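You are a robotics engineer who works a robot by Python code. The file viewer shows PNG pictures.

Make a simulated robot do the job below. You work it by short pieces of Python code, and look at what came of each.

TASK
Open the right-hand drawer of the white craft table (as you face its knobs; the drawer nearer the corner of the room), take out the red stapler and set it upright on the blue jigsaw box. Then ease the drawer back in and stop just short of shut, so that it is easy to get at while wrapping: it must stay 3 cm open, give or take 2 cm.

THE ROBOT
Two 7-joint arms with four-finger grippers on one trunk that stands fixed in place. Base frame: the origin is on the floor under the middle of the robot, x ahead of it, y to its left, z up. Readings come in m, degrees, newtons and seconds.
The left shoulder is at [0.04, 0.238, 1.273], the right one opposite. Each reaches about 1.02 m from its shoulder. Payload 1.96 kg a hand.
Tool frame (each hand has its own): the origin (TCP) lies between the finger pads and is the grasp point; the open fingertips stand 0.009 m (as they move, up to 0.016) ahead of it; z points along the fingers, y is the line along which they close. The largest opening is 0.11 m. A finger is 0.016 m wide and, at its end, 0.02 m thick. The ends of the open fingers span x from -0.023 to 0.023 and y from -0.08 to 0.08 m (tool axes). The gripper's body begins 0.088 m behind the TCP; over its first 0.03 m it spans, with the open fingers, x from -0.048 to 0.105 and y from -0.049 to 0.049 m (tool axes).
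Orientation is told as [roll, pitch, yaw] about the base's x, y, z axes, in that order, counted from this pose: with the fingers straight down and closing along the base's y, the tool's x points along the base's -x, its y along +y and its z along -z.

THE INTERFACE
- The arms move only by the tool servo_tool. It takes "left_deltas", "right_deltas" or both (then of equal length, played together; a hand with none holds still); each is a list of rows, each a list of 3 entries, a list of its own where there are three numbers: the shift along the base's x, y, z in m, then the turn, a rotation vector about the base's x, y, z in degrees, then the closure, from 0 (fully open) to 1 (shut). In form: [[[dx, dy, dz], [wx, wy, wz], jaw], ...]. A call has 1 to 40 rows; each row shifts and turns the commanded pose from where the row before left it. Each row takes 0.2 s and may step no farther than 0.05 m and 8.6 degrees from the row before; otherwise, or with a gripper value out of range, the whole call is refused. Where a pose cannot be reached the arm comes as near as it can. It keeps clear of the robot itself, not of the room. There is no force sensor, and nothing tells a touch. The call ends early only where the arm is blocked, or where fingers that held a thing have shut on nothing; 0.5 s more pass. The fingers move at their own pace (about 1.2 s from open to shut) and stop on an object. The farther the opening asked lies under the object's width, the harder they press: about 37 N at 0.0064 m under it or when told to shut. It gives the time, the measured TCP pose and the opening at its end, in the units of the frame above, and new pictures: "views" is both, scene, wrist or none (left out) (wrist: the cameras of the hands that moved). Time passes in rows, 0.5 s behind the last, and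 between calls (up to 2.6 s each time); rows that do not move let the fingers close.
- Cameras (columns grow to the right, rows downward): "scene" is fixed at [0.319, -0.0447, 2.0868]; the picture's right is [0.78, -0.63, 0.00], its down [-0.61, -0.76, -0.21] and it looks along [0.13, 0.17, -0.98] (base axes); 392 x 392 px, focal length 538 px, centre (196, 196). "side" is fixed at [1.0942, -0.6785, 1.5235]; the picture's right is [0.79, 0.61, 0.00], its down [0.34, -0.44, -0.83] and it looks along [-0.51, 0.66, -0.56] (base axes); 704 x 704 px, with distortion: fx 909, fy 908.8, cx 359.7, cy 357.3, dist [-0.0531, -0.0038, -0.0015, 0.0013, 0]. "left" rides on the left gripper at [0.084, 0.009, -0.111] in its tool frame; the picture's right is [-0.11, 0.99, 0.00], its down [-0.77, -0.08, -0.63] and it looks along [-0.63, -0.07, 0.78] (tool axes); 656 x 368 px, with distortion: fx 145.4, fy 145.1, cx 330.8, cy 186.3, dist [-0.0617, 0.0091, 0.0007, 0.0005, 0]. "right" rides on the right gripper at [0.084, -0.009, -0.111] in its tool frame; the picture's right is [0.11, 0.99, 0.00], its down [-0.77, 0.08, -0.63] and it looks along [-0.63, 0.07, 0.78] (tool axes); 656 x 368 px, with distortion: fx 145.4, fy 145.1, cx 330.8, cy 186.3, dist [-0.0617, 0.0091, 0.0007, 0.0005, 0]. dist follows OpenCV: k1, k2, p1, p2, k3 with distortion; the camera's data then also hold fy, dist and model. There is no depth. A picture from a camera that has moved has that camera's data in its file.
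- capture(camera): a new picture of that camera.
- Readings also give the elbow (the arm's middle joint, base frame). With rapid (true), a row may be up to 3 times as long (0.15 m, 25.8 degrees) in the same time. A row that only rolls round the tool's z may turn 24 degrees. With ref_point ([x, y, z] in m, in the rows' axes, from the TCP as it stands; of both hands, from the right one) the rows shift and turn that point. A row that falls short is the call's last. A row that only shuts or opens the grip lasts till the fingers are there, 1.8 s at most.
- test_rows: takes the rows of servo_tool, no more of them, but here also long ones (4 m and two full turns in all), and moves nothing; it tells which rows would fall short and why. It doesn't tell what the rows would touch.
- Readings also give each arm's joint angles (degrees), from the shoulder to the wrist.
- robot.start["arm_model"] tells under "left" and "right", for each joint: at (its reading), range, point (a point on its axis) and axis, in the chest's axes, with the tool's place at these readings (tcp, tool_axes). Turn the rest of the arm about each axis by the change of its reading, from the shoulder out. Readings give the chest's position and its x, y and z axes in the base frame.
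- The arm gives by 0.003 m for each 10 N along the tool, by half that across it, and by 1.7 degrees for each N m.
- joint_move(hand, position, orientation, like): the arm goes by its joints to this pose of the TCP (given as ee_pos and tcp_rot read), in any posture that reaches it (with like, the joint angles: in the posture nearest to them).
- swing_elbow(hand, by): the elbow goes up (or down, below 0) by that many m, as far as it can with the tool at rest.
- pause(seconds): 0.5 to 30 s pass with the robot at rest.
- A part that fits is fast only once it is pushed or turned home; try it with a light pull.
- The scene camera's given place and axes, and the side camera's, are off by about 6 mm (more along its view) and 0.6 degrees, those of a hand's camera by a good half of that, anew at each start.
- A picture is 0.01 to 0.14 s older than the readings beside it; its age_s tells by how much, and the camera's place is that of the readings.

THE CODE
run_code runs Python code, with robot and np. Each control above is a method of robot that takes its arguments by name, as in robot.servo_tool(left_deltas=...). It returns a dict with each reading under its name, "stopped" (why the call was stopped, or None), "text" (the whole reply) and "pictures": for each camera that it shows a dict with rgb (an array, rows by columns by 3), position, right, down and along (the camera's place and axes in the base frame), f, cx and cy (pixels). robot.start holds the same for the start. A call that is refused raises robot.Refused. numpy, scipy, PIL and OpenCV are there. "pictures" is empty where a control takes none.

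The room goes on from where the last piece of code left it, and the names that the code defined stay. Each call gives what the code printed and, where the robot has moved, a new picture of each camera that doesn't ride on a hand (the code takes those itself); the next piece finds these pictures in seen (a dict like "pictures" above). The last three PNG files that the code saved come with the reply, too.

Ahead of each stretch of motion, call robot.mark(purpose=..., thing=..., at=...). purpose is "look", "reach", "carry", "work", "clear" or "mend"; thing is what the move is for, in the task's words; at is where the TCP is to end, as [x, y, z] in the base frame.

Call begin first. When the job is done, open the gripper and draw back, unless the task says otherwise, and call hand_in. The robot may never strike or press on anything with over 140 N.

Request:
begin()

```text
The code runs in /workdir/runs/start0.
time_s: 0.0
left_ee_pos: [0.5596, 0.7233, 1.0521]
left_tcp_rot: [0.1, 0.0, 0.0]
left_opening: 0.1098
left_joint angles: [75.6, 19.5, 64.8, 61.7, 64.1, 139.2, 53.1]
left_elbow: [0.441, 0.4124, 1.1877]
right_ee_pos: [0.6043, -0.0003, 0.9564]
right_tcp_rot: [0.0, 0.0, 23.7]
right_opening: 0.1099
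right_joint angles: [78.8, 14.5, -86.4, 87.0, 114.4, -109.6, 83.7]
right_elbow: [0.4707, -0.3163, 1.1875]
chest position: [0.0, 0.0008, 1.2728]
chest axes: [[1.0, 0.0, 0.0], [0.0, 1.0, 0.0], [0.0, 0.0, 1.0]]
at 0 s; pictures: scene, side
```

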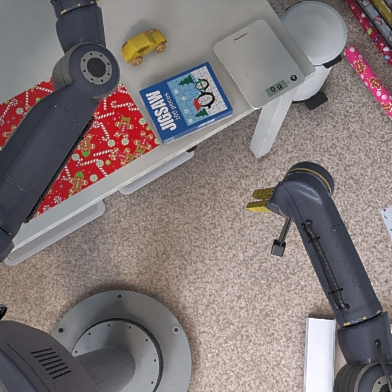

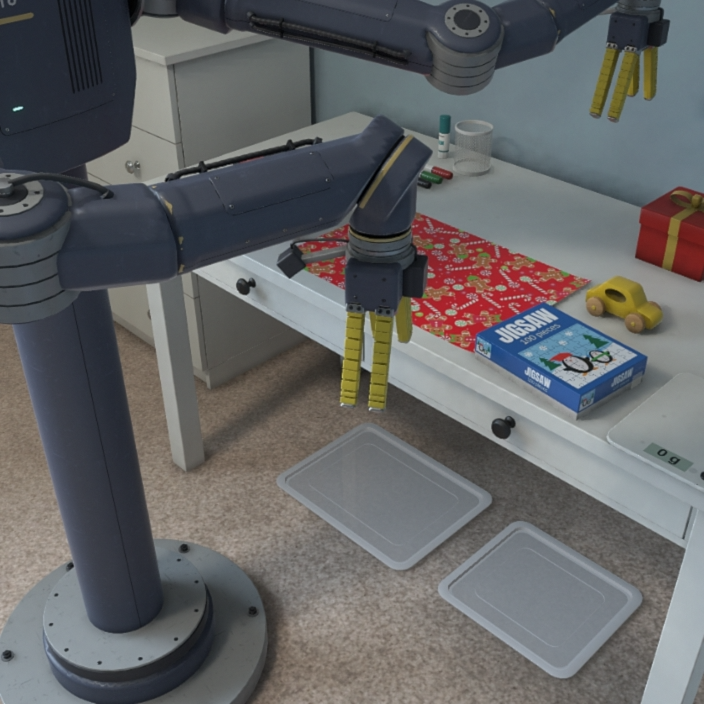

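```python
import cv2, json
from PIL import Image
print(robot.start.keys())
print(robot.start['arm_model'])
P={}
for c in ['scene','side','left','right']:
    r=robot.capture(camera=c)
    p=r['pictures'][c]; P[c]=p
    print(c,{k:v for k,v in p.items() if k!='rgb'})
def save(p,name,s=2,crop=None):
    im=p['rgb'] if isinstance(p,dict) else p
    if crop: im=im[crop[1]:crop[3],crop[0]:crop[2]]
    Image.fromarray(np.asarray(im).astype('uint8')).resize((int(im.shape[1]*s),int(im.shape[0]*s)),Image.LANCZOS).save(name)
save(P['scene'],'scene.png',3)
save(P['left'],'left.png',2)
save(P['right'],'right.png',2)
```

```text
dict_keys(['stopped', 'text', 'time_s', 'left_ee_pos', 'left_tcp_rot', 'left_opening', 'left_joint angles', 'left_elbow', 'right_ee_pos', 'right_tcp_rot', 'right_opening', 'right_joint angles', 'right_elbow', 'chest position', 'chest axes', 'pictures', 'arm_model'])
{'left': {'at': [75.58, 19.46, 64.83, 61.7, 64.12, 139.21, 53.11], 'range': [[-66.0, 170.0], [-23.0, 147.0], [-147.0, 147.0], [2.0, 144.0], [-164.0, 164.0], [-164.0, 164.0], [-172.0, 172.0]], 'point': [[0.04, 0.1611, 0.0], [0.04, 0.2383, 0.0], [0.1612, 0.2825, -0.0312], [0.4379, 0.414, -0.0878], [0.497, 0.5102, -0.0674], [0.5599, 0.7226, 0.0068], [0.5599, 0.7226, -0.0482]], 'axis': [[0.0, -1.0, 0.0], [0.2491, 0.0, 0.9685], [-0.9131, -0.3332, 0.2349], [0.3627, -0.401, 0.8412], [-0.2691, -0.9093, -0.3175], [-0.6926, -0.5198, 0.5002], [0.0, 0.0001, 1.0]], 'slides': [False, False, False, False, False, False, False], 'tcp': [0.5599, 0.7226, -0.2211], 'tool_axes': [[-1.0, 0.0, 0.0], [0.0, 1.0, -0.0001], [0.0, -0.0001, -1.0]]}, 'right': {'at': [78.77, 14.52, -86.44, 86.96, 114.43, -109.64, 83.75], 'range': [[-66.0, 170.0], [-23.0, 147.0], [-147.0, 147.0], [2.0, 144.0], [-164.0, 164.0], [-164.0, 164.0],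 [-172.0, 172.0]], 'point': [[0.04, -0.1611, 0.0], [0.04, -0.2383, 0.0], [0.1661, -0.2716, -0.025], [0.4687, -0.3173, -0.0831], [0.5334, -0.2227, -0.0891], [0.6052, -0.0004, -0.0886], [0.6053, -0.0004, -0.1436]], 'axis': [[0.0, -1.0, 0.0], [-0.1948, 0.0, -0.9808], [0.9495, -0.2507, -0.1886], [0.1792, -0.0601, 0.982], [0.3075, 0.9515, 0.0021], [0.8264, 0.2596, -0.4996], [0.0007, 0.0, -1.0]], 'slides': [False, False, False, False, False, False, False], 'tcp': [0.6054, -0.0004, -0.3164], 'tool_axes': [[-0.9157, -0.4019, -0.0007], [-0.4019, 0.9157, -0.0003], [0.0007, 0.0, -1.0]]}}
scene {'position': array([ 0.319 , -0.0447,  2.0868]), 'right': array([ 0.7794, -0.6265,  0.    ]), 'down': array([-0.6121, -0.7616, -0.2126]), 'along': array([ 0.1332,  0.1657, -0.9771]), 'f': 538.5, 'cx': 196.0, 'cy': 196.0, 'age_s': 0.016}
side {'position': array([ 1.0942, -0.6785,  1.5235]), 'right': array([0.7927, 0.6096, 0.    ]), 'down': array([ 0.3395, -0.4414, -0.8306]), 'along': array([-0.5063,  0.6584, -0.5569]), 'f': 909.0, 'cx': 359.7, 'cy': 357.3, 'fy': 908.8, 'dist': array([-0.0531, -0.0038, -0.0015,  0.0013,  0.    ]), 'model': 'radial', 'age_s': 0.04}
left {'position': array([0.4771, 0.7319, 1.164 ]), 'right': array([0.1058, 0.9944, 0.0012]), 'down': array([ 0.7718, -0.0829,  0.6304]), 'along': array([ 0.6271, -0.0657, -0.7762]), 'f': 145.4, 'cx': 330.8, 'cy': 186.3, 'fy': 145.1, 'dist': array([-0.0617,  0.0091,  0.0007,  0.0005,  0.    ]), 'model': 'radial', 'age_s': 0.047}
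right {'position': array([ 0.5318, -0.0419,  1.0672]), 'right': array([-0.4966,  0.868 ,  0.0013]), 'down': array([0.6734, 0.3844, 0.6314]), 'along': array([ 0.5476,  0.3144, -0.7754]), 'f': 145.4, 'cx': 330.8, 'cy': 186.3, 'fy': 145.1, 'dist': array([-0.0617,  0.0091,  0.0007,  0.0005,  0.    ]), 'model': 'radial', 'age_s': 0.018}
at 0 s; pictures: scene.png, left.png, right.png
```

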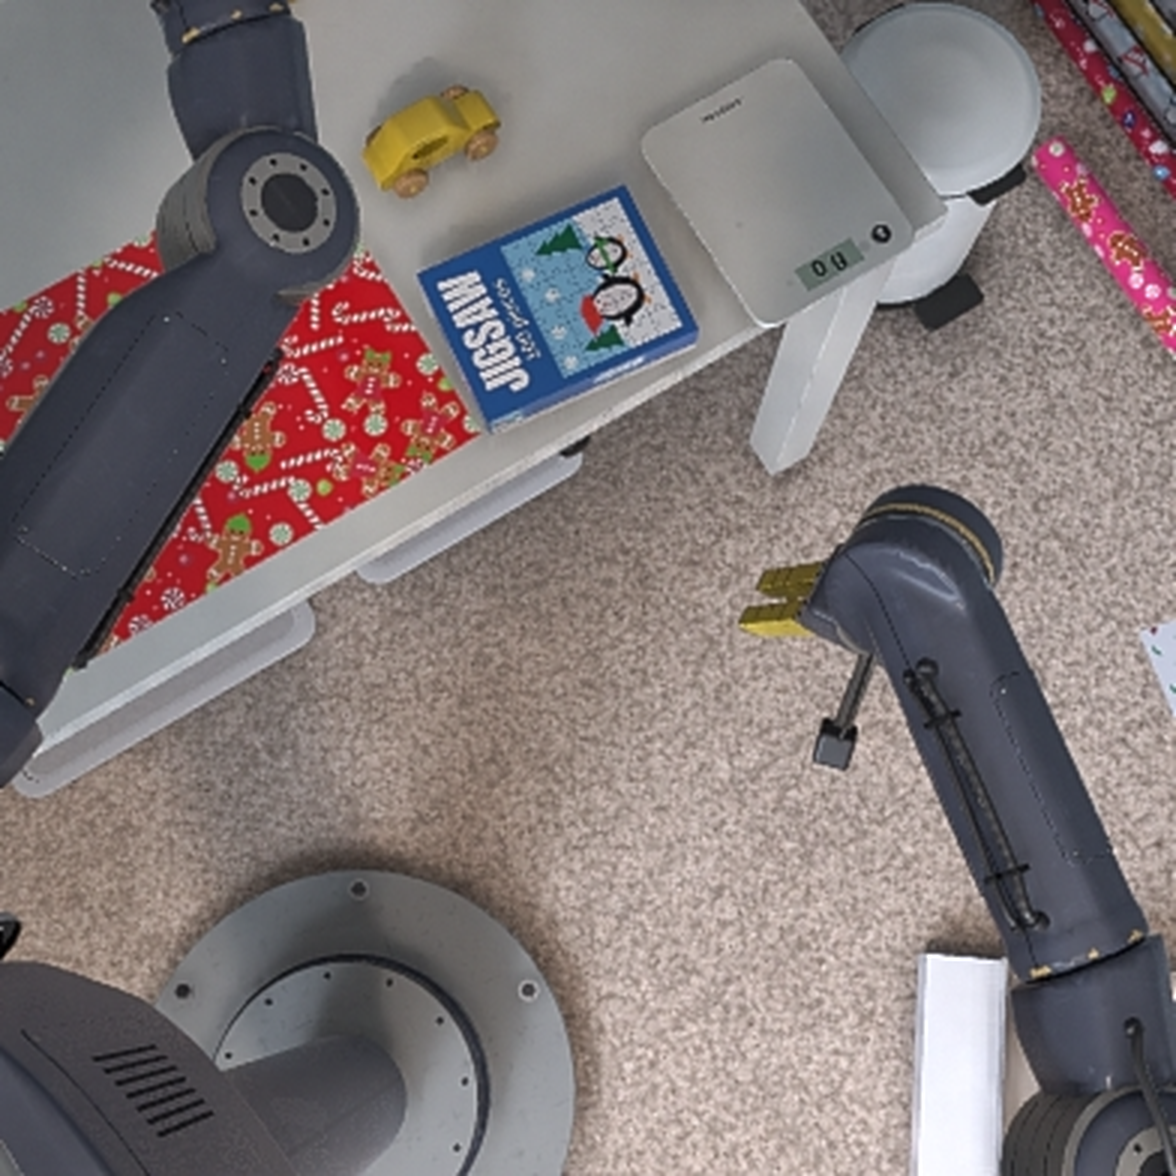

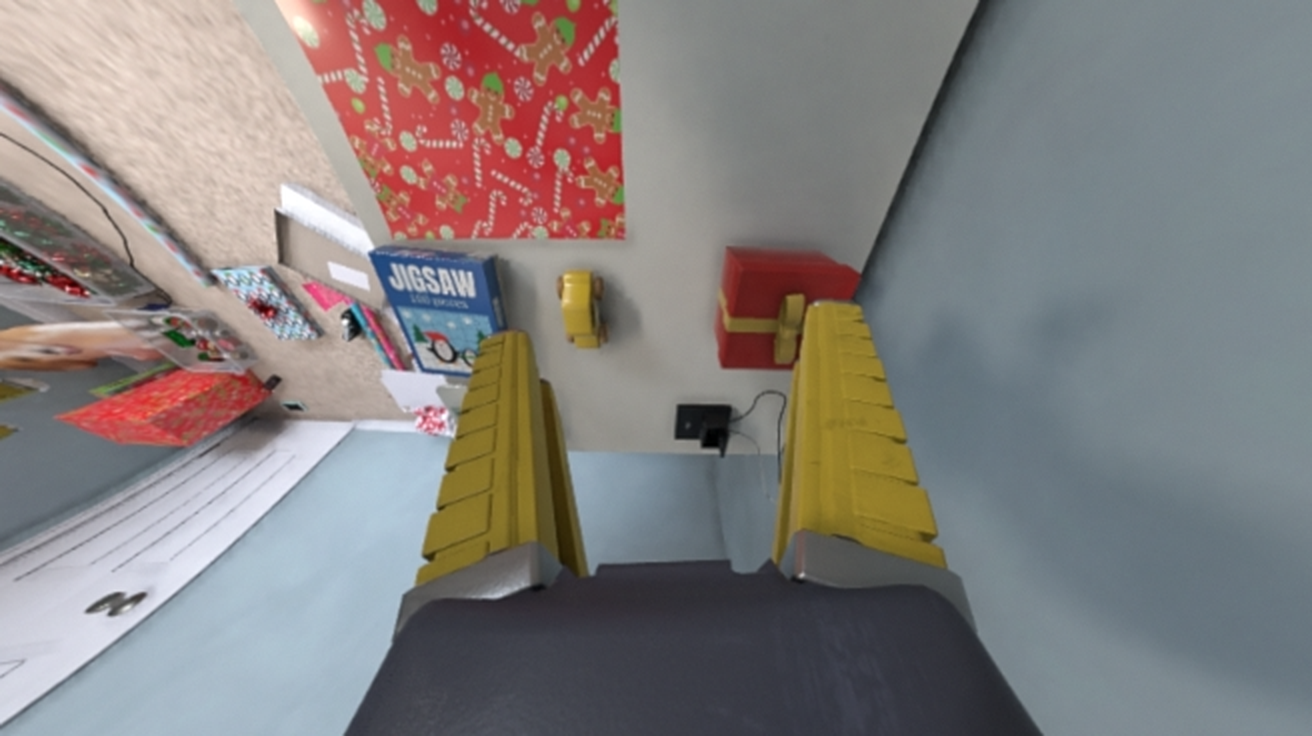

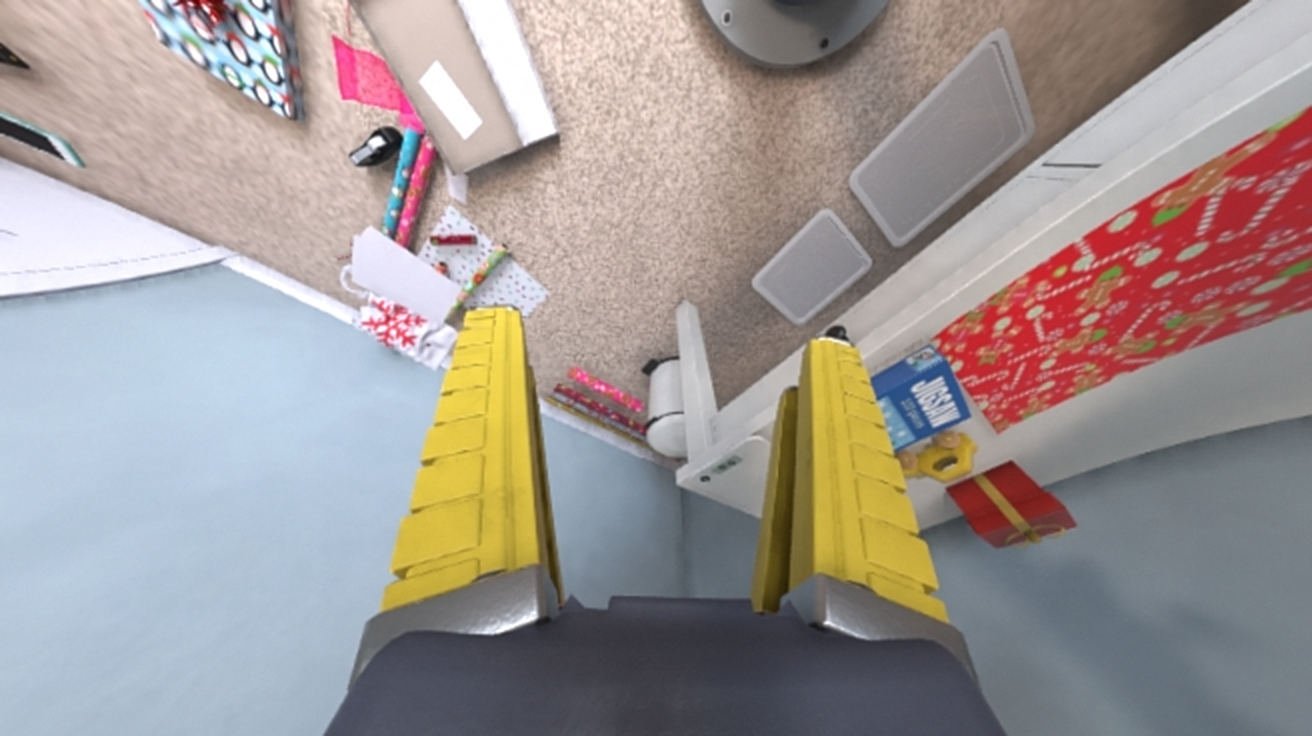

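```python
def grid(p,name,crop,s,step=20):
    from PIL import ImageDraw
    im=np.asarray(p['rgb']).astype('uint8')[crop[1]:crop[3],crop[0]:crop[2]]
    I=Image.fromarray(im).resize((im.shape[1]*s,im.shape[0]*s),Image.BICUBIC)
    d=ImageDraw.Draw(I)
    for x in range((crop[0]//step+1)*step,crop[2],step):
        X=(x-crop[0]+.5)*s
        d.line([(X,0),(X,8)],fill=(255,255,0)); d.text((X+2,8),str(x),fill=(255,255,0))
        for y in range((crop[1]//step+1)*step,crop[3],step):
            Y=(y-crop[1]+.5)*s
            d.line([(X-2,Y),(X+2,Y)],fill=(0,255,0)); d.line([(X,Y-2),(X,Y+2)],fill=(0,255,0))
    for y in range((crop[1]//step+1)*step,crop[3],step):
        Y=(y-crop[1]+.5)*s
        d.line([(0,Y),(8,Y)],fill=(255,255,0)); d.text((10,Y-5),str(y),fill=(255,255,0))
    I.save(name)
def K(p):
    return np.array([[p['f'],0,p['cx']],[0,p.get('fy',p['f']),p['cy']],[0,0,1.]]), np.array(p.get('dist',np.zeros(5)),float)
def ray(p,u,v):
    k,d=K(p)
    x,y=cv2.undistortPointsIter(np.array([[[u,v]]],float),k,d,None,None,(3,100,1e-9))[0,0]
    r=x*np.array(p['right'])+y*np.array(p['down'])+np.array(p['along'])
    return np.array(p['position']),r/np.linalg.norm(r)
def proj(p,X):
    k,d=K(p)
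    X=np.atleast_2d(X).astype(float)-p['position']
    C=np.stack([X@p['right'],X@p['down'],X@p['along']],1)
    return cv2.projectPoints(C,np.zeros(3),np.zeros(3),k,d)[0][:,0]
def tri(*obs):
    A=np.zeros((3,3));b=np.zeros(3);R=[]
    for p,u,v in obs:
        o,r=ray(p,u,v);M=np.eye(3)-np.outer(r,r);A+=M;b+=M@o;R.append((o,M))
    X=np.linalg.solve(A,b)
    return X.round(4),[round(float(np.linalg.norm(M@(X-o))),4) for o,M in R]
def onz(p,u,v,z):
    o,r=ray(p,u,v);return (o+r*(z-o[2])/r[2]).round(4)
grid(P['side'],'a.png',(440,270,704,560),4)
grid(P['scene'],'b.png',(120,0,330,180),6)
grid(P['right'],'c.png',(320,60,620,290),4)
```

```text
at 0 s; pictures: a.png, b.png, c.png
```

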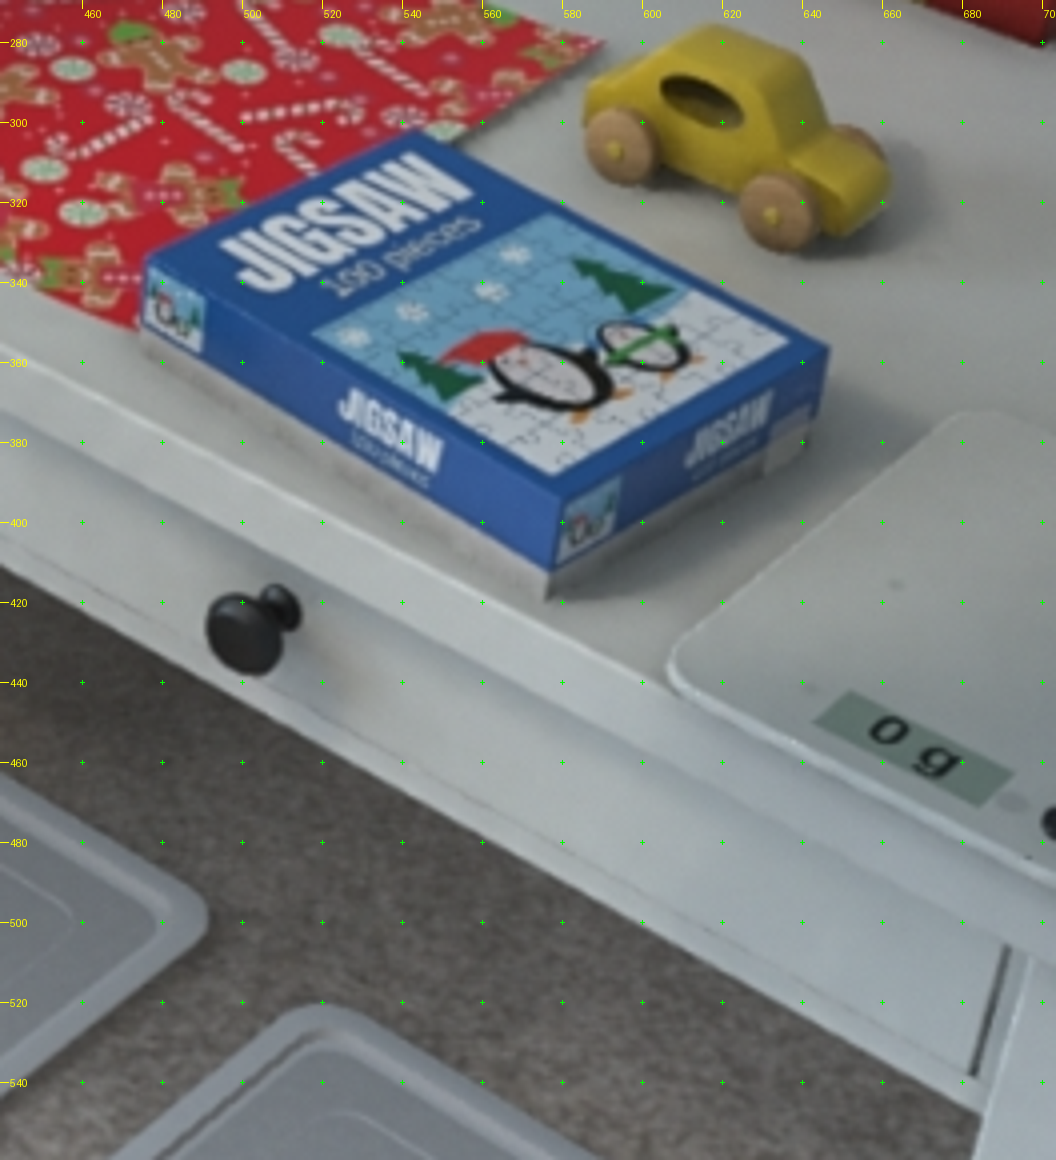

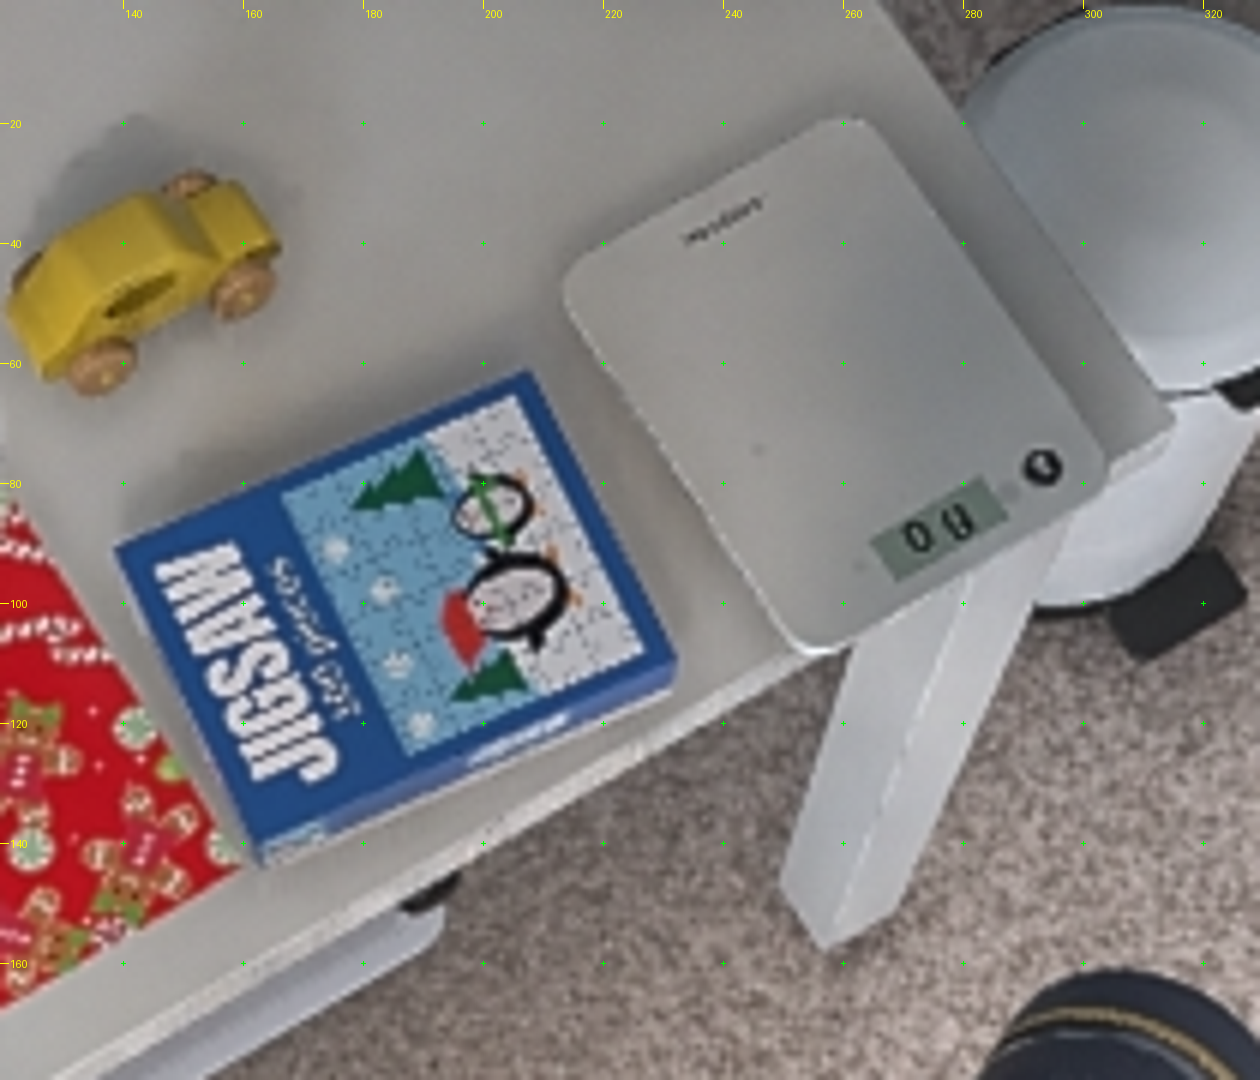

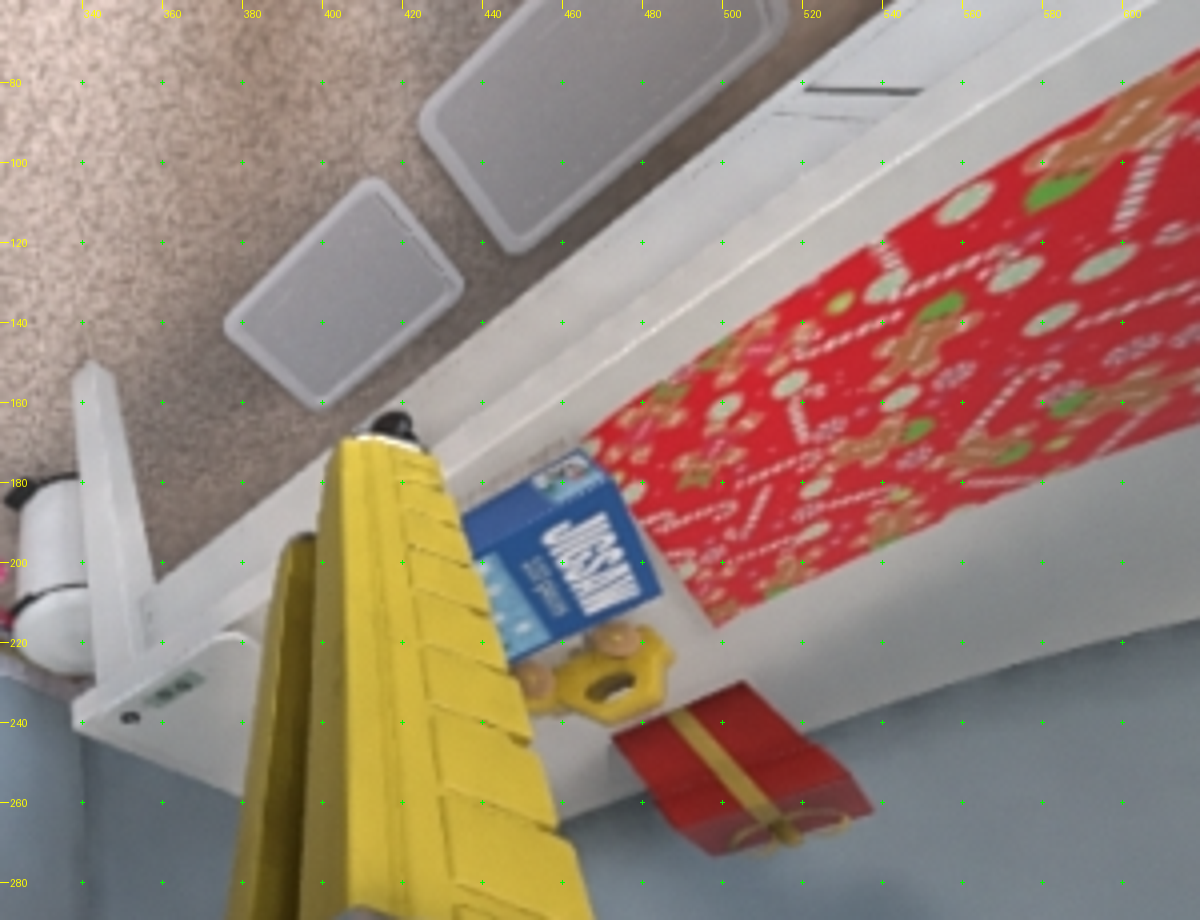

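```python
S,D,L,R_=P['scene'],P['side'],P['left'],P['right']
print('FL',tri((D,475.5,334),(S,162,139.5)), tri((D,475.5,334),(S,162,139.5),(R_,472,178),(L,184.5,126)))
print('BL',tri((D,544,301.5),(S,138.5,91)),tri((D,544,301.5),(S,138.5,91),(R_,485,207.5)))
print('BR',tri((D,647,356.5),(S,207.3,61.3)))
print('FR',tri((D,579.5,393.3),(S,232,109.5)))
print('paper corner',tri((D,591,279.5),(R_,499.5,216),(L,312.5,119.3)))
print('knob',tri((D,500.5,428),(S,191,147)),tri((D,500.5,428),(R_,416,167)))
print('scale disp',tri((D,668,456.5),(S,276,87.5)),tri((D,668,456.5),(S,276,87.5),(R_,363,232)))
print('table corner',tri((S,315,68.5),(R_,338,241)))
for z in [.72,.74,.76]:
  print(z,[onz(D,*uv,z) for uv in [(440,356.5),(570,424)]],[onz(S,*uv,z) for uv in [(315,68.5),(129,178.5),(240,114)]])
grid(D,'a.png',(130,200,450,440),4)
```

```text
FL (array([0.5233, 0.3458, 0.787 ]), [0.0033, 0.0033]) (array([0.5287, 0.3448, 0.794 ]), [0.0031, 0.0093, 0.0063, 0.007])
BL (array([0.5593, 0.4887, 0.7891]), [0.0068, 0.0068]) (array([0.5624, 0.4846, 0.7982]), [0.0057, 0.0106, 0.0074])
BR (array([0.7519, 0.4434, 0.7855]), [0.0074, 0.0074])
FR (array([0.7154, 0.2988, 0.7873]), [0.0065, 0.0065])
paper corner (array([0.5688, 0.6723, 0.7585]), [0.0049, 0.0037, 0.0037])
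knob (array([0.594 , 0.3182, 0.6571]), [0.0049, 0.0049]) (array([0.6036, 0.3137, 0.6701]), [0.0039, 0.0039])
scale disp (array([0.8552, 0.2813, 0.7569]), [0.0069, 0.0069]) (array([0.8566, 0.2761, 0.7693]), [0.0064, 0.0117, 0.0084])
table corner (array([0.9651, 0.2461, 0.766 ]), [0.0065, 0.0065])
0.72 [array([0.4635, 0.351 , 0.72  ]), array([0.7075, 0.3189, 0.72  ])] [array([0.9832, 0.2614, 0.72  ]), array([0.3981, 0.3334, 0.72  ]), array([0.7387, 0.2888, 0.72  ])]
0.74 [array([0.4792, 0.3254, 0.74  ]), array([0.7172, 0.2941, 0.74  ])] [array([0.9735, 0.257 , 0.74  ]), array([0.3969, 0.3279, 0.74  ]), array([0.7326, 0.2839, 0.74  ])]
0.76 [array([0.4949, 0.2998, 0.76  ]), array([0.7268, 0.2692, 0.76  ])] [array([0.9638, 0.2525, 0.76  ]), array([0.3957, 0.3224, 0.76  ]), array([0.7264, 0.279 , 0.76  ])]
at 0 s; pictures: a.png
```

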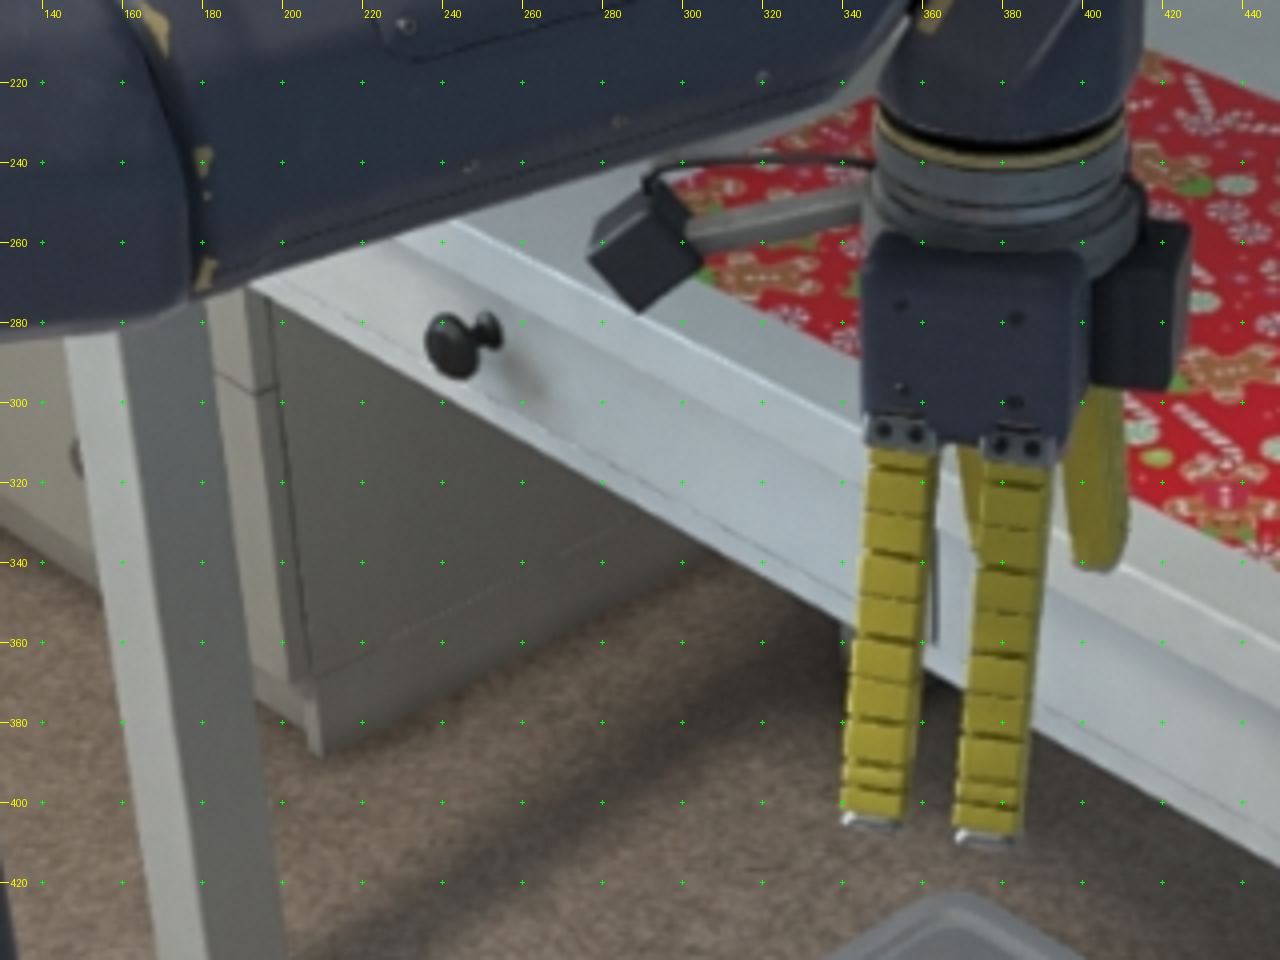

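```python
from scipy.spatial.transform import Rotation as Rot
R0=np.array([[-1,0,0],[0,1,0],[0,0,-1.]])
def Rof(rpy): return Rot.from_euler('xyz',rpy,degrees=True).as_matrix()@R0
def rpy_of(R): return Rot.from_matrix(R@R0.T).as_euler('xyz',degrees=True)
th=np.radians(7.2); n=np.array([np.sin(th),np.cos(th),0]); e=np.array([np.cos(th),-np.sin(th),0]); Z=np.array([0,0,1.])
def knobR(beta,roll):
    b=np.radians(beta);r=np.radians(roll)
    u=-Z*np.cos(r)+e*np.sin(r)
    z=n*np.cos(b)+u*np.sin(b); x=u*np.cos(b)-n*np.sin(b)
    return np.stack([x,np.cross(z,x),z],1)
st=robot.start
kn=np.array([.60,.312,.667])
for hand in ['right','left']:
  for beta,roll in [(15,0),(30,0),(45,0),(20,40),(25,40),(30,40),(35,40),(35,25),(40,30)]:
    R=knobR(beta,roll)
    w=Rot.from_matrix(R@Rof(st[hand+'_tcp_rot']).T).as_rotvec(degrees=True)
    pre=kn-n*.08
    rows=[[list(pre-np.array(st[hand+'_ee_pos'])),list(w),.4],[list(n*.08),[0,0,0],.4],[list(-n*.25),[0,0,0],.4]]
    r=robot.test_rows(**{hand+'_deltas':rows})
    print(hand,beta,roll,r['text'][:420])
grid(L,'a.png',(160,0,460,240),4)
grid(S,'b.png',(0,60,200,280),5)
grid(D,'c.png',(400,160,704,400),4)
```

```text
right 15 0 right hand would fall short: row 1, 2, 3 (row 1: the arm is stretched; short by 0.009 m and 2.0 degrees; another posture of the arm reaches the last pose)
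right 30 0 right hand would fall short: row 2 (row 2: the arm would meet the robot's body; short by 0.053 m and 0.0 degrees; another posture of the arm reaches the last pose)
right 45 0 right hand would fall short: row 2 (row 2: the arm would meet the robot's body; short by 0.037 m and 0.0 degrees; another posture of the arm reaches the last pose)
right 20 40 right hand would fall short: row 2 (row 2: the arm would meet the robot's body; short by 0.035 m and 0.0 degrees; another posture of the arm reaches the last pose)
right 25 40 right hand would fall short: row 2 (row 2: the arm would meet the robot's body; short by 0.019 m and 0.0 degrees; another posture of the arm reaches the last pose)
right 30 40 right hand would fall short: row 2 (row 2: the arm would meet the robot's body; short by 0.01 m and 0.0 degrees; another posture of the arm reaches the last pose)
right 35 40 every row is in reach
right 35 25 every row is in reach
right 40 30 every row is in reach
left 15 0 left hand would fall short: row 1, 2, 3 (row 1: the arm would meet the robot's body; short by 0.252 m and 43.0 degrees; no clear posture reaches the last pose from here; it does with the tool turned by [-22.0, -3.0, -21.0] degrees about the base axes)
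left 30 0 left hand would fall short: row 1, 2, 3 (row 1: the arm would meet the robot's body; short by 0.235 m and 37.0 degrees; no clear posture reaches the last pose from here; it does with the tool turned by [-2.0, -15.0, -26.0] degrees about the base axes)
left 45 0 left hand would fall short: row 1, 2, 3 (row 1: joint 2, 3, 5 at its end (1 is at the shoulder); short by 0.174 m and 26.0 degrees; another posture of the arm reaches the last pose)
left 20 40 left hand would fall short: row 1, 2, 3 (row 1: joint 2, 5 at its end (1 is at the shoulder); short by 0.282 m and 57.0 degrees; no clear posture reaches the last pose from here; it does with the tool turned by [-4.0, -7.0, -29.0] degrees about the base axes)
left 25 40 left hand would fall short: row 1, 2, 3 (row 1: joint 2, 5 at its end (1 is at the shoulder); short by 0.268 m and 53.0 degrees; no clear posture reaches the last pose from here; it does with the tool turned by [-23.0, 3.0, -19.0] degrees about the base axes)
left 30 40 left hand would fall short: row 1, 2, 3 (row 1: joint 2, 5 at its end (1 is at the shoulder); short by 0.254 m and 49.0 degrees; no clear posture reaches the last pose from here; it does with the tool turned by [-11.0, 1.0, -10.0] degrees about the base axes)
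left 35 40 left hand would fall short: row 1, 2, 3 (row 1: joint 2, 5 at its end (1 is at the shoulder); short by 0.237 m and 45.0 degrees; another posture of the arm reaches the last pose)
left 35 25 left hand would fall short: row 1, 2, 3 (row 1: joint 2, 5 at its end (1 is at the shoulder); short by 0.237 m and 41.0 degrees; no clear posture reaches the last pose from here; it does with the tool turned by [-13.0, 2.0, -6.0] degrees about the base axes)
left 40 30 left hand would fall short: row 1, 2, 3 (row 1: joint 2, 5 at its end (1 is at the shoulder); short by 0.219 m and 38.0 degrees; no clear posture reaches the last pose from here; it does with the tool turned by [-6.0, -6.0, -12.0] degrees about the base axes)
at 0 s; pictures: scene, side, a.png, b.png, c.png
```

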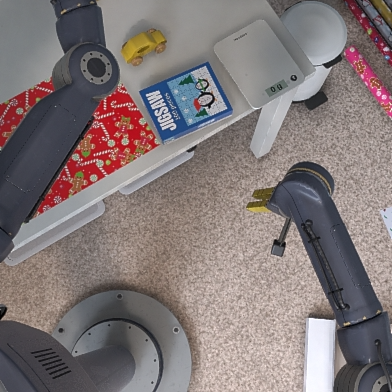

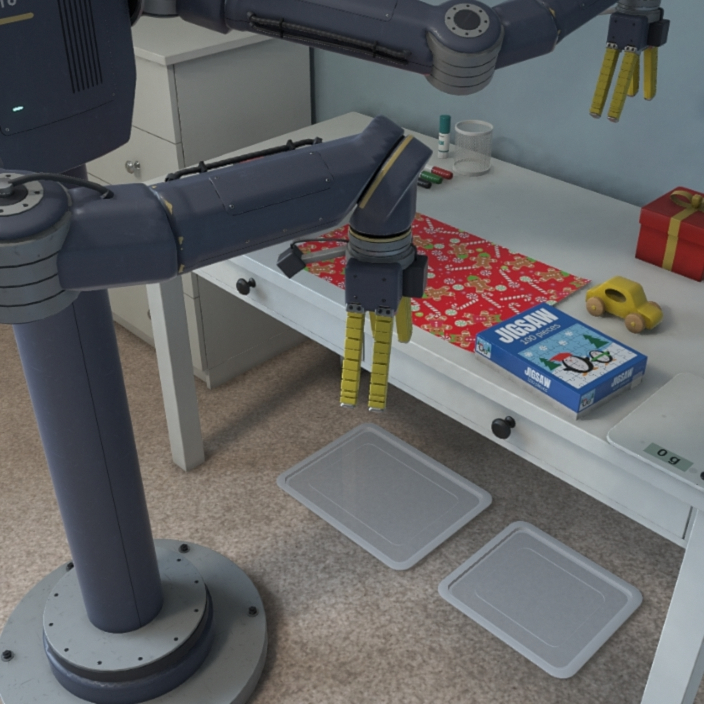

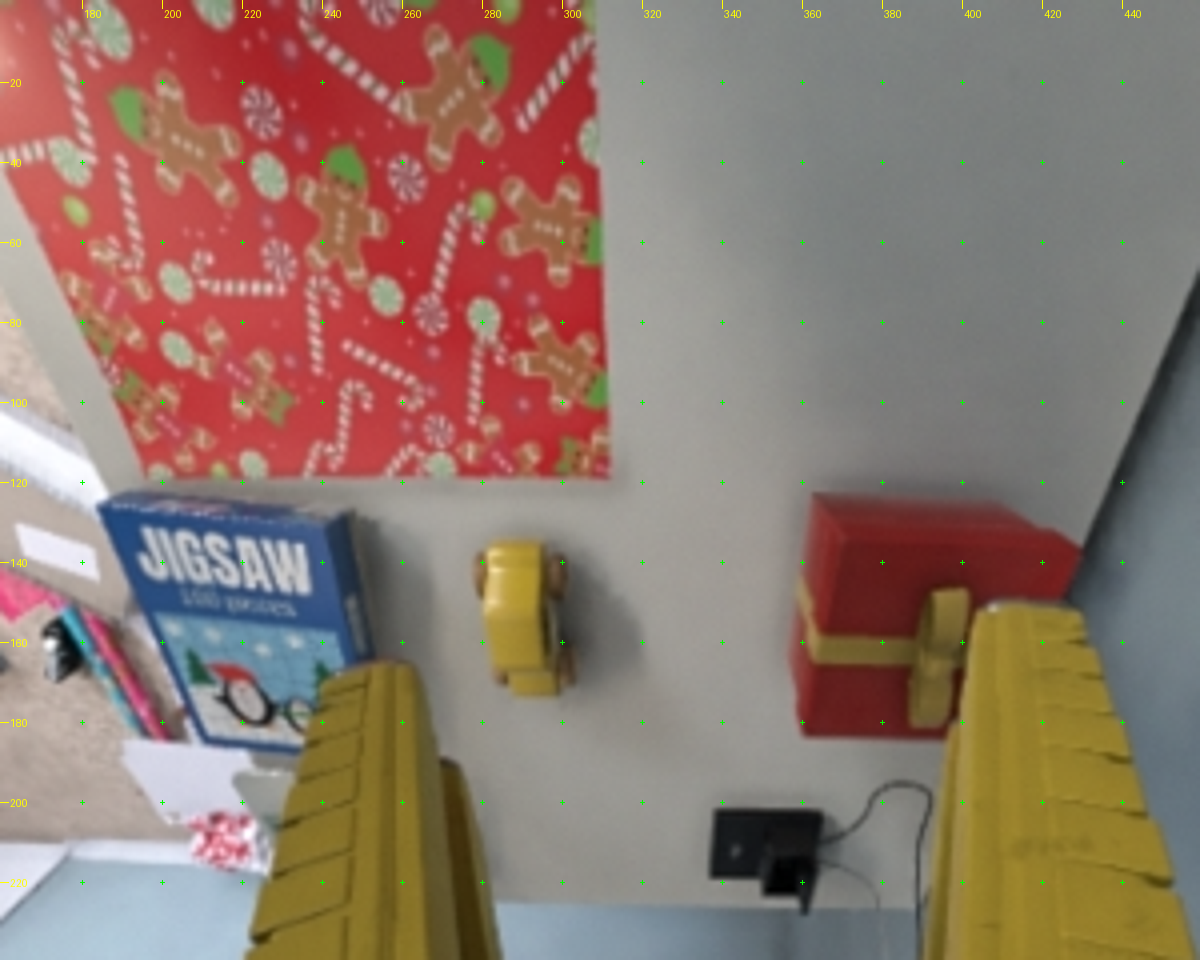

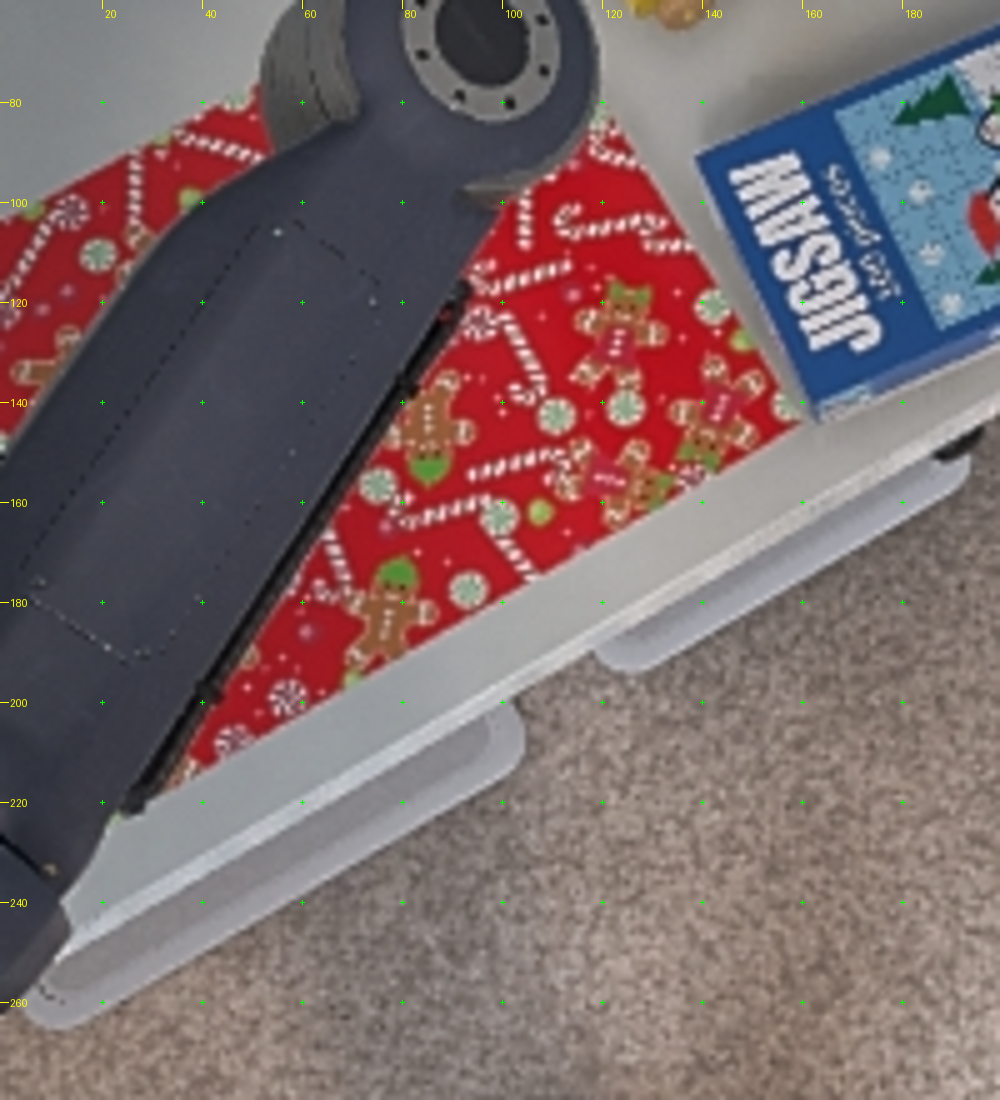

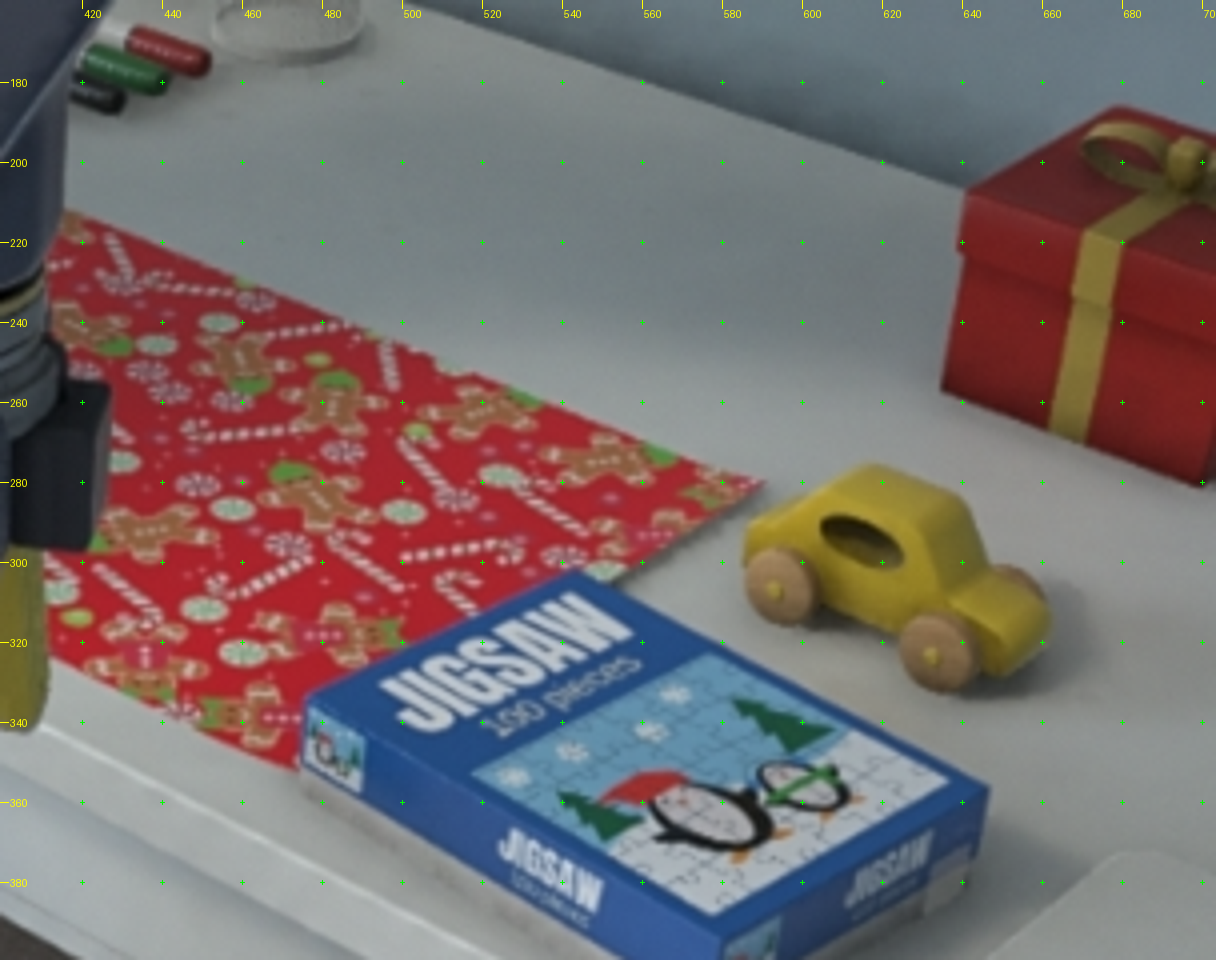

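```python
for nm,p,uvs in [('L',L,[(203.3,70),(203.6,86.5),(178.4,52),(177,39.6),(226.7,43.3),(255.9,73.4),(280.3,78),(280,50.7),(222.7,115.6),(187,7)]),
 ('S',S,[(110.8,142.6),(124.6,141),(107.5,161.9),(99.6,163),(75,156.4),(93.3,177.4),(142.2,120.6),(19.2,110.6),(37.7,99)]),
 ('D',D,[(450.4,311.7),(459.8,322.5),(418.6,313.7),(457.6,286.6),(500.3,287.2),(524.6,278.3),(503.8,266.8),(428.8,274.7),(454,240),(438.6,245.5),(479,249.3)]),
 ('R',R_,[(517,155.6),(500,161.3),(529.5,135),(541,130.6),(573.3,127.7),(544.5,158.7),(561,110),(582,139),(523.5,181)])]:
    for uv in uvs: print(nm,uv,onz(p,*uv,.755))
```

```text
L (203.3, 70) [0.4318 0.4416 0.755 ]
L (203.6, 86.5) [0.4621 0.4224 0.755 ]
L (178.4, 52) [0.394  0.4055 0.755 ]
L (177, 39.6) [0.3758 0.4172 0.755 ]
L (226.7, 43.3) [0.3967 0.5201 0.755 ]
L (255.9, 73.4) [0.4565 0.5617 0.755 ]
L (280.3, 78) [0.4729 0.6152 0.755 ]
L (280, 50.7) [0.4246 0.6289 0.755 ]
L (222.7, 115.6) [0.5324 0.4343 0.755 ]
L (187, 7) [0.3383 0.4709 0.755 ]
S (110.8, 142.6) [0.4173 0.4294 0.755 ]
S (124.6, 141) [0.4478 0.4105 0.755 ]
S (107.5, 161.9) [0.3796 0.3933 0.755 ]
S (99.6, 163) [0.3621 0.4036 0.755 ]
S (75, 156.4) [0.3233 0.4574 0.755 ]
S (93.3, 177.4) [0.3268 0.3831 0.755 ]
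S (142.2, 120.6) [0.5173 0.4262 0.755 ]
S (19.2, 110.6) [0.2828 0.6501 0.755 ]
S (37.7, 99) [0.3393 0.6462 0.755 ]
D (450.4, 311.7) [0.4316 0.4273 0.755 ]
D (459.8, 322.5) [0.462  0.4081 0.755 ]
D (418.6, 313.7) [0.3938 0.3902 0.755 ]
D (457.6, 286.6) [0.3959 0.5055 0.755 ]
D (500.3, 287.2) [0.4551 0.5485 0.755 ]
D (524.6, 278.3) [0.4728 0.602  0.755 ]
D (503.8, 266.8) [0.4226 0.6167 0.755 ]
D (428.8, 274.7) [0.3329 0.5106 0.755 ]
D (454, 240) [0.2945 0.6524 0.755 ]
D (438.6, 245.5) [0.2842 0.6156 0.755 ]
D (479, 249.3) [0.3518 0.6483 0.755 ]
R (517, 155.6) [0.4284 0.4465 0.755 ]
R (500, 161.3) [0.4608 0.4247 0.755 ]
R (529.5, 135) [0.3893 0.4085 0.755 ]
R (541, 130.6) [0.3709 0.4194 0.755 ]
R (573.3, 127.7) [0.3315 0.4746 0.755 ]
R (544.5, 158.7) [0.3925 0.5244 0.755 ]
R (561, 110) [0.334  0.3995 0.755 ]
R (582, 139) [0.3289 0.5306 0.755 ]
R (523.5, 181) [0.453  0.5667 0.755 ]
at 0 s; pictures: none, as the robot has not moved
```

```python
from scipy.optimize import least_squares
for k in P: P[k]['name']=k
obs={ # name:(group,[(pic,u,v)])
'A':('t',[(L,203.3,70),(S,110.8,142.6),(D,450.4,311.7),(R_,517,155.6)]),
'B':('t',[(L,203.6,86.5),(S,124.6,141),(D,459.8,322.5),(R_,500,161.3)]),
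'G':('t',[(L,178.4,52),(S,107.5,161.9),(D,418.6,313.7),(R_,529.5,135)]),
'C':('t',[(L,177,39.6),(S,99.6,163),(R_,541,130.6)]),
'D':('t',[(L,226.7,43.3),(D,457.6,286.6),(R_,544.5,158.7)]),
'E':('t',[(L,255.9,73.4),(D,500.3,287.2),(R_,523.5,181)]),
'F':('t',[(L,280.3,78),(D,524.6,278.3)]),
'G2':('t',[(L,280,50.7),(D,503.8,266.8)]),
'H':('t',[(L,222.7,115.6),(S,142.2,120.6)]),
'I':('t',[(L,187,7.5),(S,75,156.4),(R_,573.3,127.7)]),
'J':('t',[(S,93.3,177.4),(R_,561,110)]),
'K':('t',[(S,19.2,110.6),(D,454,240)]),
'L':('t',[(S,37.7,99),(D,479,249.3)]),
'M':('t',[(D,428.8,274.7),(R_,582,139)]),
'pc':('t',[(D,591,279.5),(R_,499.5,216),(L,312,119)]),
'FL':('b',[(D,475.5,334),(S,162,139.5),(R_,472,178),(L,184,126)]),
'BL':('b',[(D,544,301.5),(S,138.5,91),(R_,485,207.5)]),
'BR':('b',[(D,647,356.5),(S,207.3,61.3)]),
'FR':('b',[(D,579.5,393.3),(S,232,109.5),(L,208.5,185.5)]),
'p1':('b',[(D,517,352.7),(S,187.6,125.3),(L,198.3,153.3)]),
'p2':('b',[(D,577.5,322.8),(S,166.3,81.8),(L,243,155.5)]),
'p3':('b',[(D,637,354.8),(S,205.3,65)]),
'p4':('b',[(D,577.5,388.3),(S,226.8,108)]),
'disp':(None,[(D,668,456.5),(S,276,87.5),(R_,363,232)]),
'gift':('t',[(D,634.8,256.7),(L,362.5,122.3),(R_,505.7,229.6)]),
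'tc':('t',[(S,315,68.5),(R_,338,241)]),
}
names=['scene','side','left','right']
CAL={k:np.zeros(6) for k in names}
def corr(p,c=None,name=None):
    c=CAL[name or p['name']] if c is None else c
    A=np.stack([p['right'],p['down'],p['along']],1)
    A2=A@Rot.from_rotvec(c[3:]).as_matrix()
    q=dict(p);q['position']=np.array(p['position'])+A@c[:3];q['right'],q['down'],q['along']=A2.T
    return q
def BA(obs,extra=None,nx=0,x0e=[]):
    keys=list(obs)
    X0=np.concatenate([tri(*obs[k][1])[0] for k in keys])
    x0=np.r_[np.zeros(24),.755,.79,X0,x0e]
    def f(x):
        c={k:x[6*i:6*i+6] for i,k in enumerate(names)};r=[]
        for k in names:
            s=1 if k in('scene','side') else .55
            r+=list(c[k][:3]/(s*np.array([.004,.004,.008])))+list(c[k][3:]/np.radians(.4*s))
        for i,k in enumerate(keys):
            X=x[26+3*i:29+3*i];g,o=obs[k]
            if g: r.append((X[2]-x[24 if g=='t' else 25])/.0007)
            for p,u,v in o: r+=list((proj(corr(p,c[p['name']]),X)[0]-[u,v])/.5)
        if extra: r+=list(extra(c,x[26+3*len(keys):]))
        return np.array(r)
    s=least_squares(f,x0,loss='soft_l1',x_scale=.005)
    for i,k in enumerate(names): CAL[k]=s.x[6*i:6*i+6];print(k,CAL[k][:3].round(4),np.degrees(CAL[k][3:]).round(2))
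    print('table,box',s.x[24:26],'rms',np.sqrt(np.mean(s.fun**2)),'extra',s.x[26+3*len(keys):])
    return {k:s.x[26+3*i:29+3*i].round(4) for i,k in enumerate(keys)}
def extra(c,y):
    r=[]
    for hand,uvs in [('right',[(347.7,405.5),(376.3,409.5)]),('left',[(595,115.5),(612.5,120)])]:
        R=Rof(st[hand+'_tcp_rot']);t=np.array(st[hand+'_ee_pos'])
        for sx,uv in zip([1,-1],uvs):
            r+=list((proj(corr(D,c['side']),t+R@[sx*.015,y[0],y[1]])[0]-uv)/1.2)
    return r+[(y[0]+.07)/.006,(y[1]-.007)/.002]
X=BA(obs,extra,2,[-.07,.007]);print(X)
Sc,Dc,Lc,Rc=[corr(p) for p in (S,D,L,R_)]
print('knob',tri((Dc,500.5,428),(Sc,191,147)),tri((Dc,500.5,428),(Rc,416,167)))
h=X['A'][2]
E=np.array([onz(Dc,*uv,h) for uv in [(244,255),(440,356.5),(570,424)]]+[onz(Sc,*uv,h) for uv in [(315,68.5),(129,178.5),(240,114),(20,244.5)]])
print(E,np.degrees(np.arctan(np.polyfit(E[:,0],E[:,1],1)[0])))
```

```text
scene [ 0.0015 -0.0018 -0.0144] [0.38 0.24 0.55]
side [ 0.0022 -0.0008  0.0161] [0.1  0.21 0.32]
left [0.     0.0005 0.0004] [ 0.13  0.05 -0.06]
right [-0.0002 -0.001   0.0061] [-0.   -0.1  -0.21]
table,box [0.75172666 0.79564301] rms 0.6387947382586173 extra [-0.07166233  0.00656856]
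{'A': array([0.4319, 0.4392, 0.7518]), 'B': array([0.4627, 0.4194, 0.7517]), 'G': array([0.3936, 0.4027, 0.7517]), 'C': array([0.3753, 0.4137, 0.7516]), 'D': array([0.3964, 0.5178, 0.7515]), 'E': array([0.4563, 0.5599, 0.7515]), 'F': array([0.4732, 0.6139, 0.7514]), 'G2': array([0.4241, 0.628 , 0.7517]), 'H': array([0.5329, 0.4335, 0.752 ]), 'I': array([0.3371, 0.4681, 0.7517]), 'J': array([0.3393, 0.3929, 0.7519]), 'K': array([0.2972, 0.6641, 0.7518]), 'L': array([0.3543, 0.6596, 0.7518]), 'M': array([0.3341, 0.5228, 0.7517]), 'pc': array([0.5706, 0.6735, 0.7534]), 'FL': array([0.5339, 0.3457, 0.7949]), 'BL': array([0.57  , 0.4901, 0.7956]), 'BR': array([0.7616, 0.4401, 0.7954]), 'FR': array([0.7247, 0.2965, 0.7968]), 'p1': array([0.6086, 0.3357, 0.7957]), 'p2': array([0.6408, 0.4633, 0.7957]), 'p3': array([0.7489, 0.4349, 0.7957]), 'p4': array([0.7167, 0.308 , 0.7956]), 'disp': array([0.8626, 0.2762, 0.7699]), 'gift': array([0.5954, 0.8063, 0.7517]), 'tc': array([0.9884, 0.2545, 0.7516])}
knob (array([0.6038, 0.3173, 0.668 ]), [0.0001, 0.0001]) (array([0.6064, 0.3117, 0.6723]), [0.0004, 0.0004])
[[0.0236 0.3831 0.7518]
 [0.4908 0.3176 0.7518]
 [0.7233 0.2847 0.7518]
 [0.9884 0.2551 0.7518]
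 [0.4091 0.3316 0.7518]
 [0.746  0.2844 0.7518]
 [0.092  0.37   0.7518]] -7.580010107131645
at 0 s; pictures: none, as the robot has not moved
```

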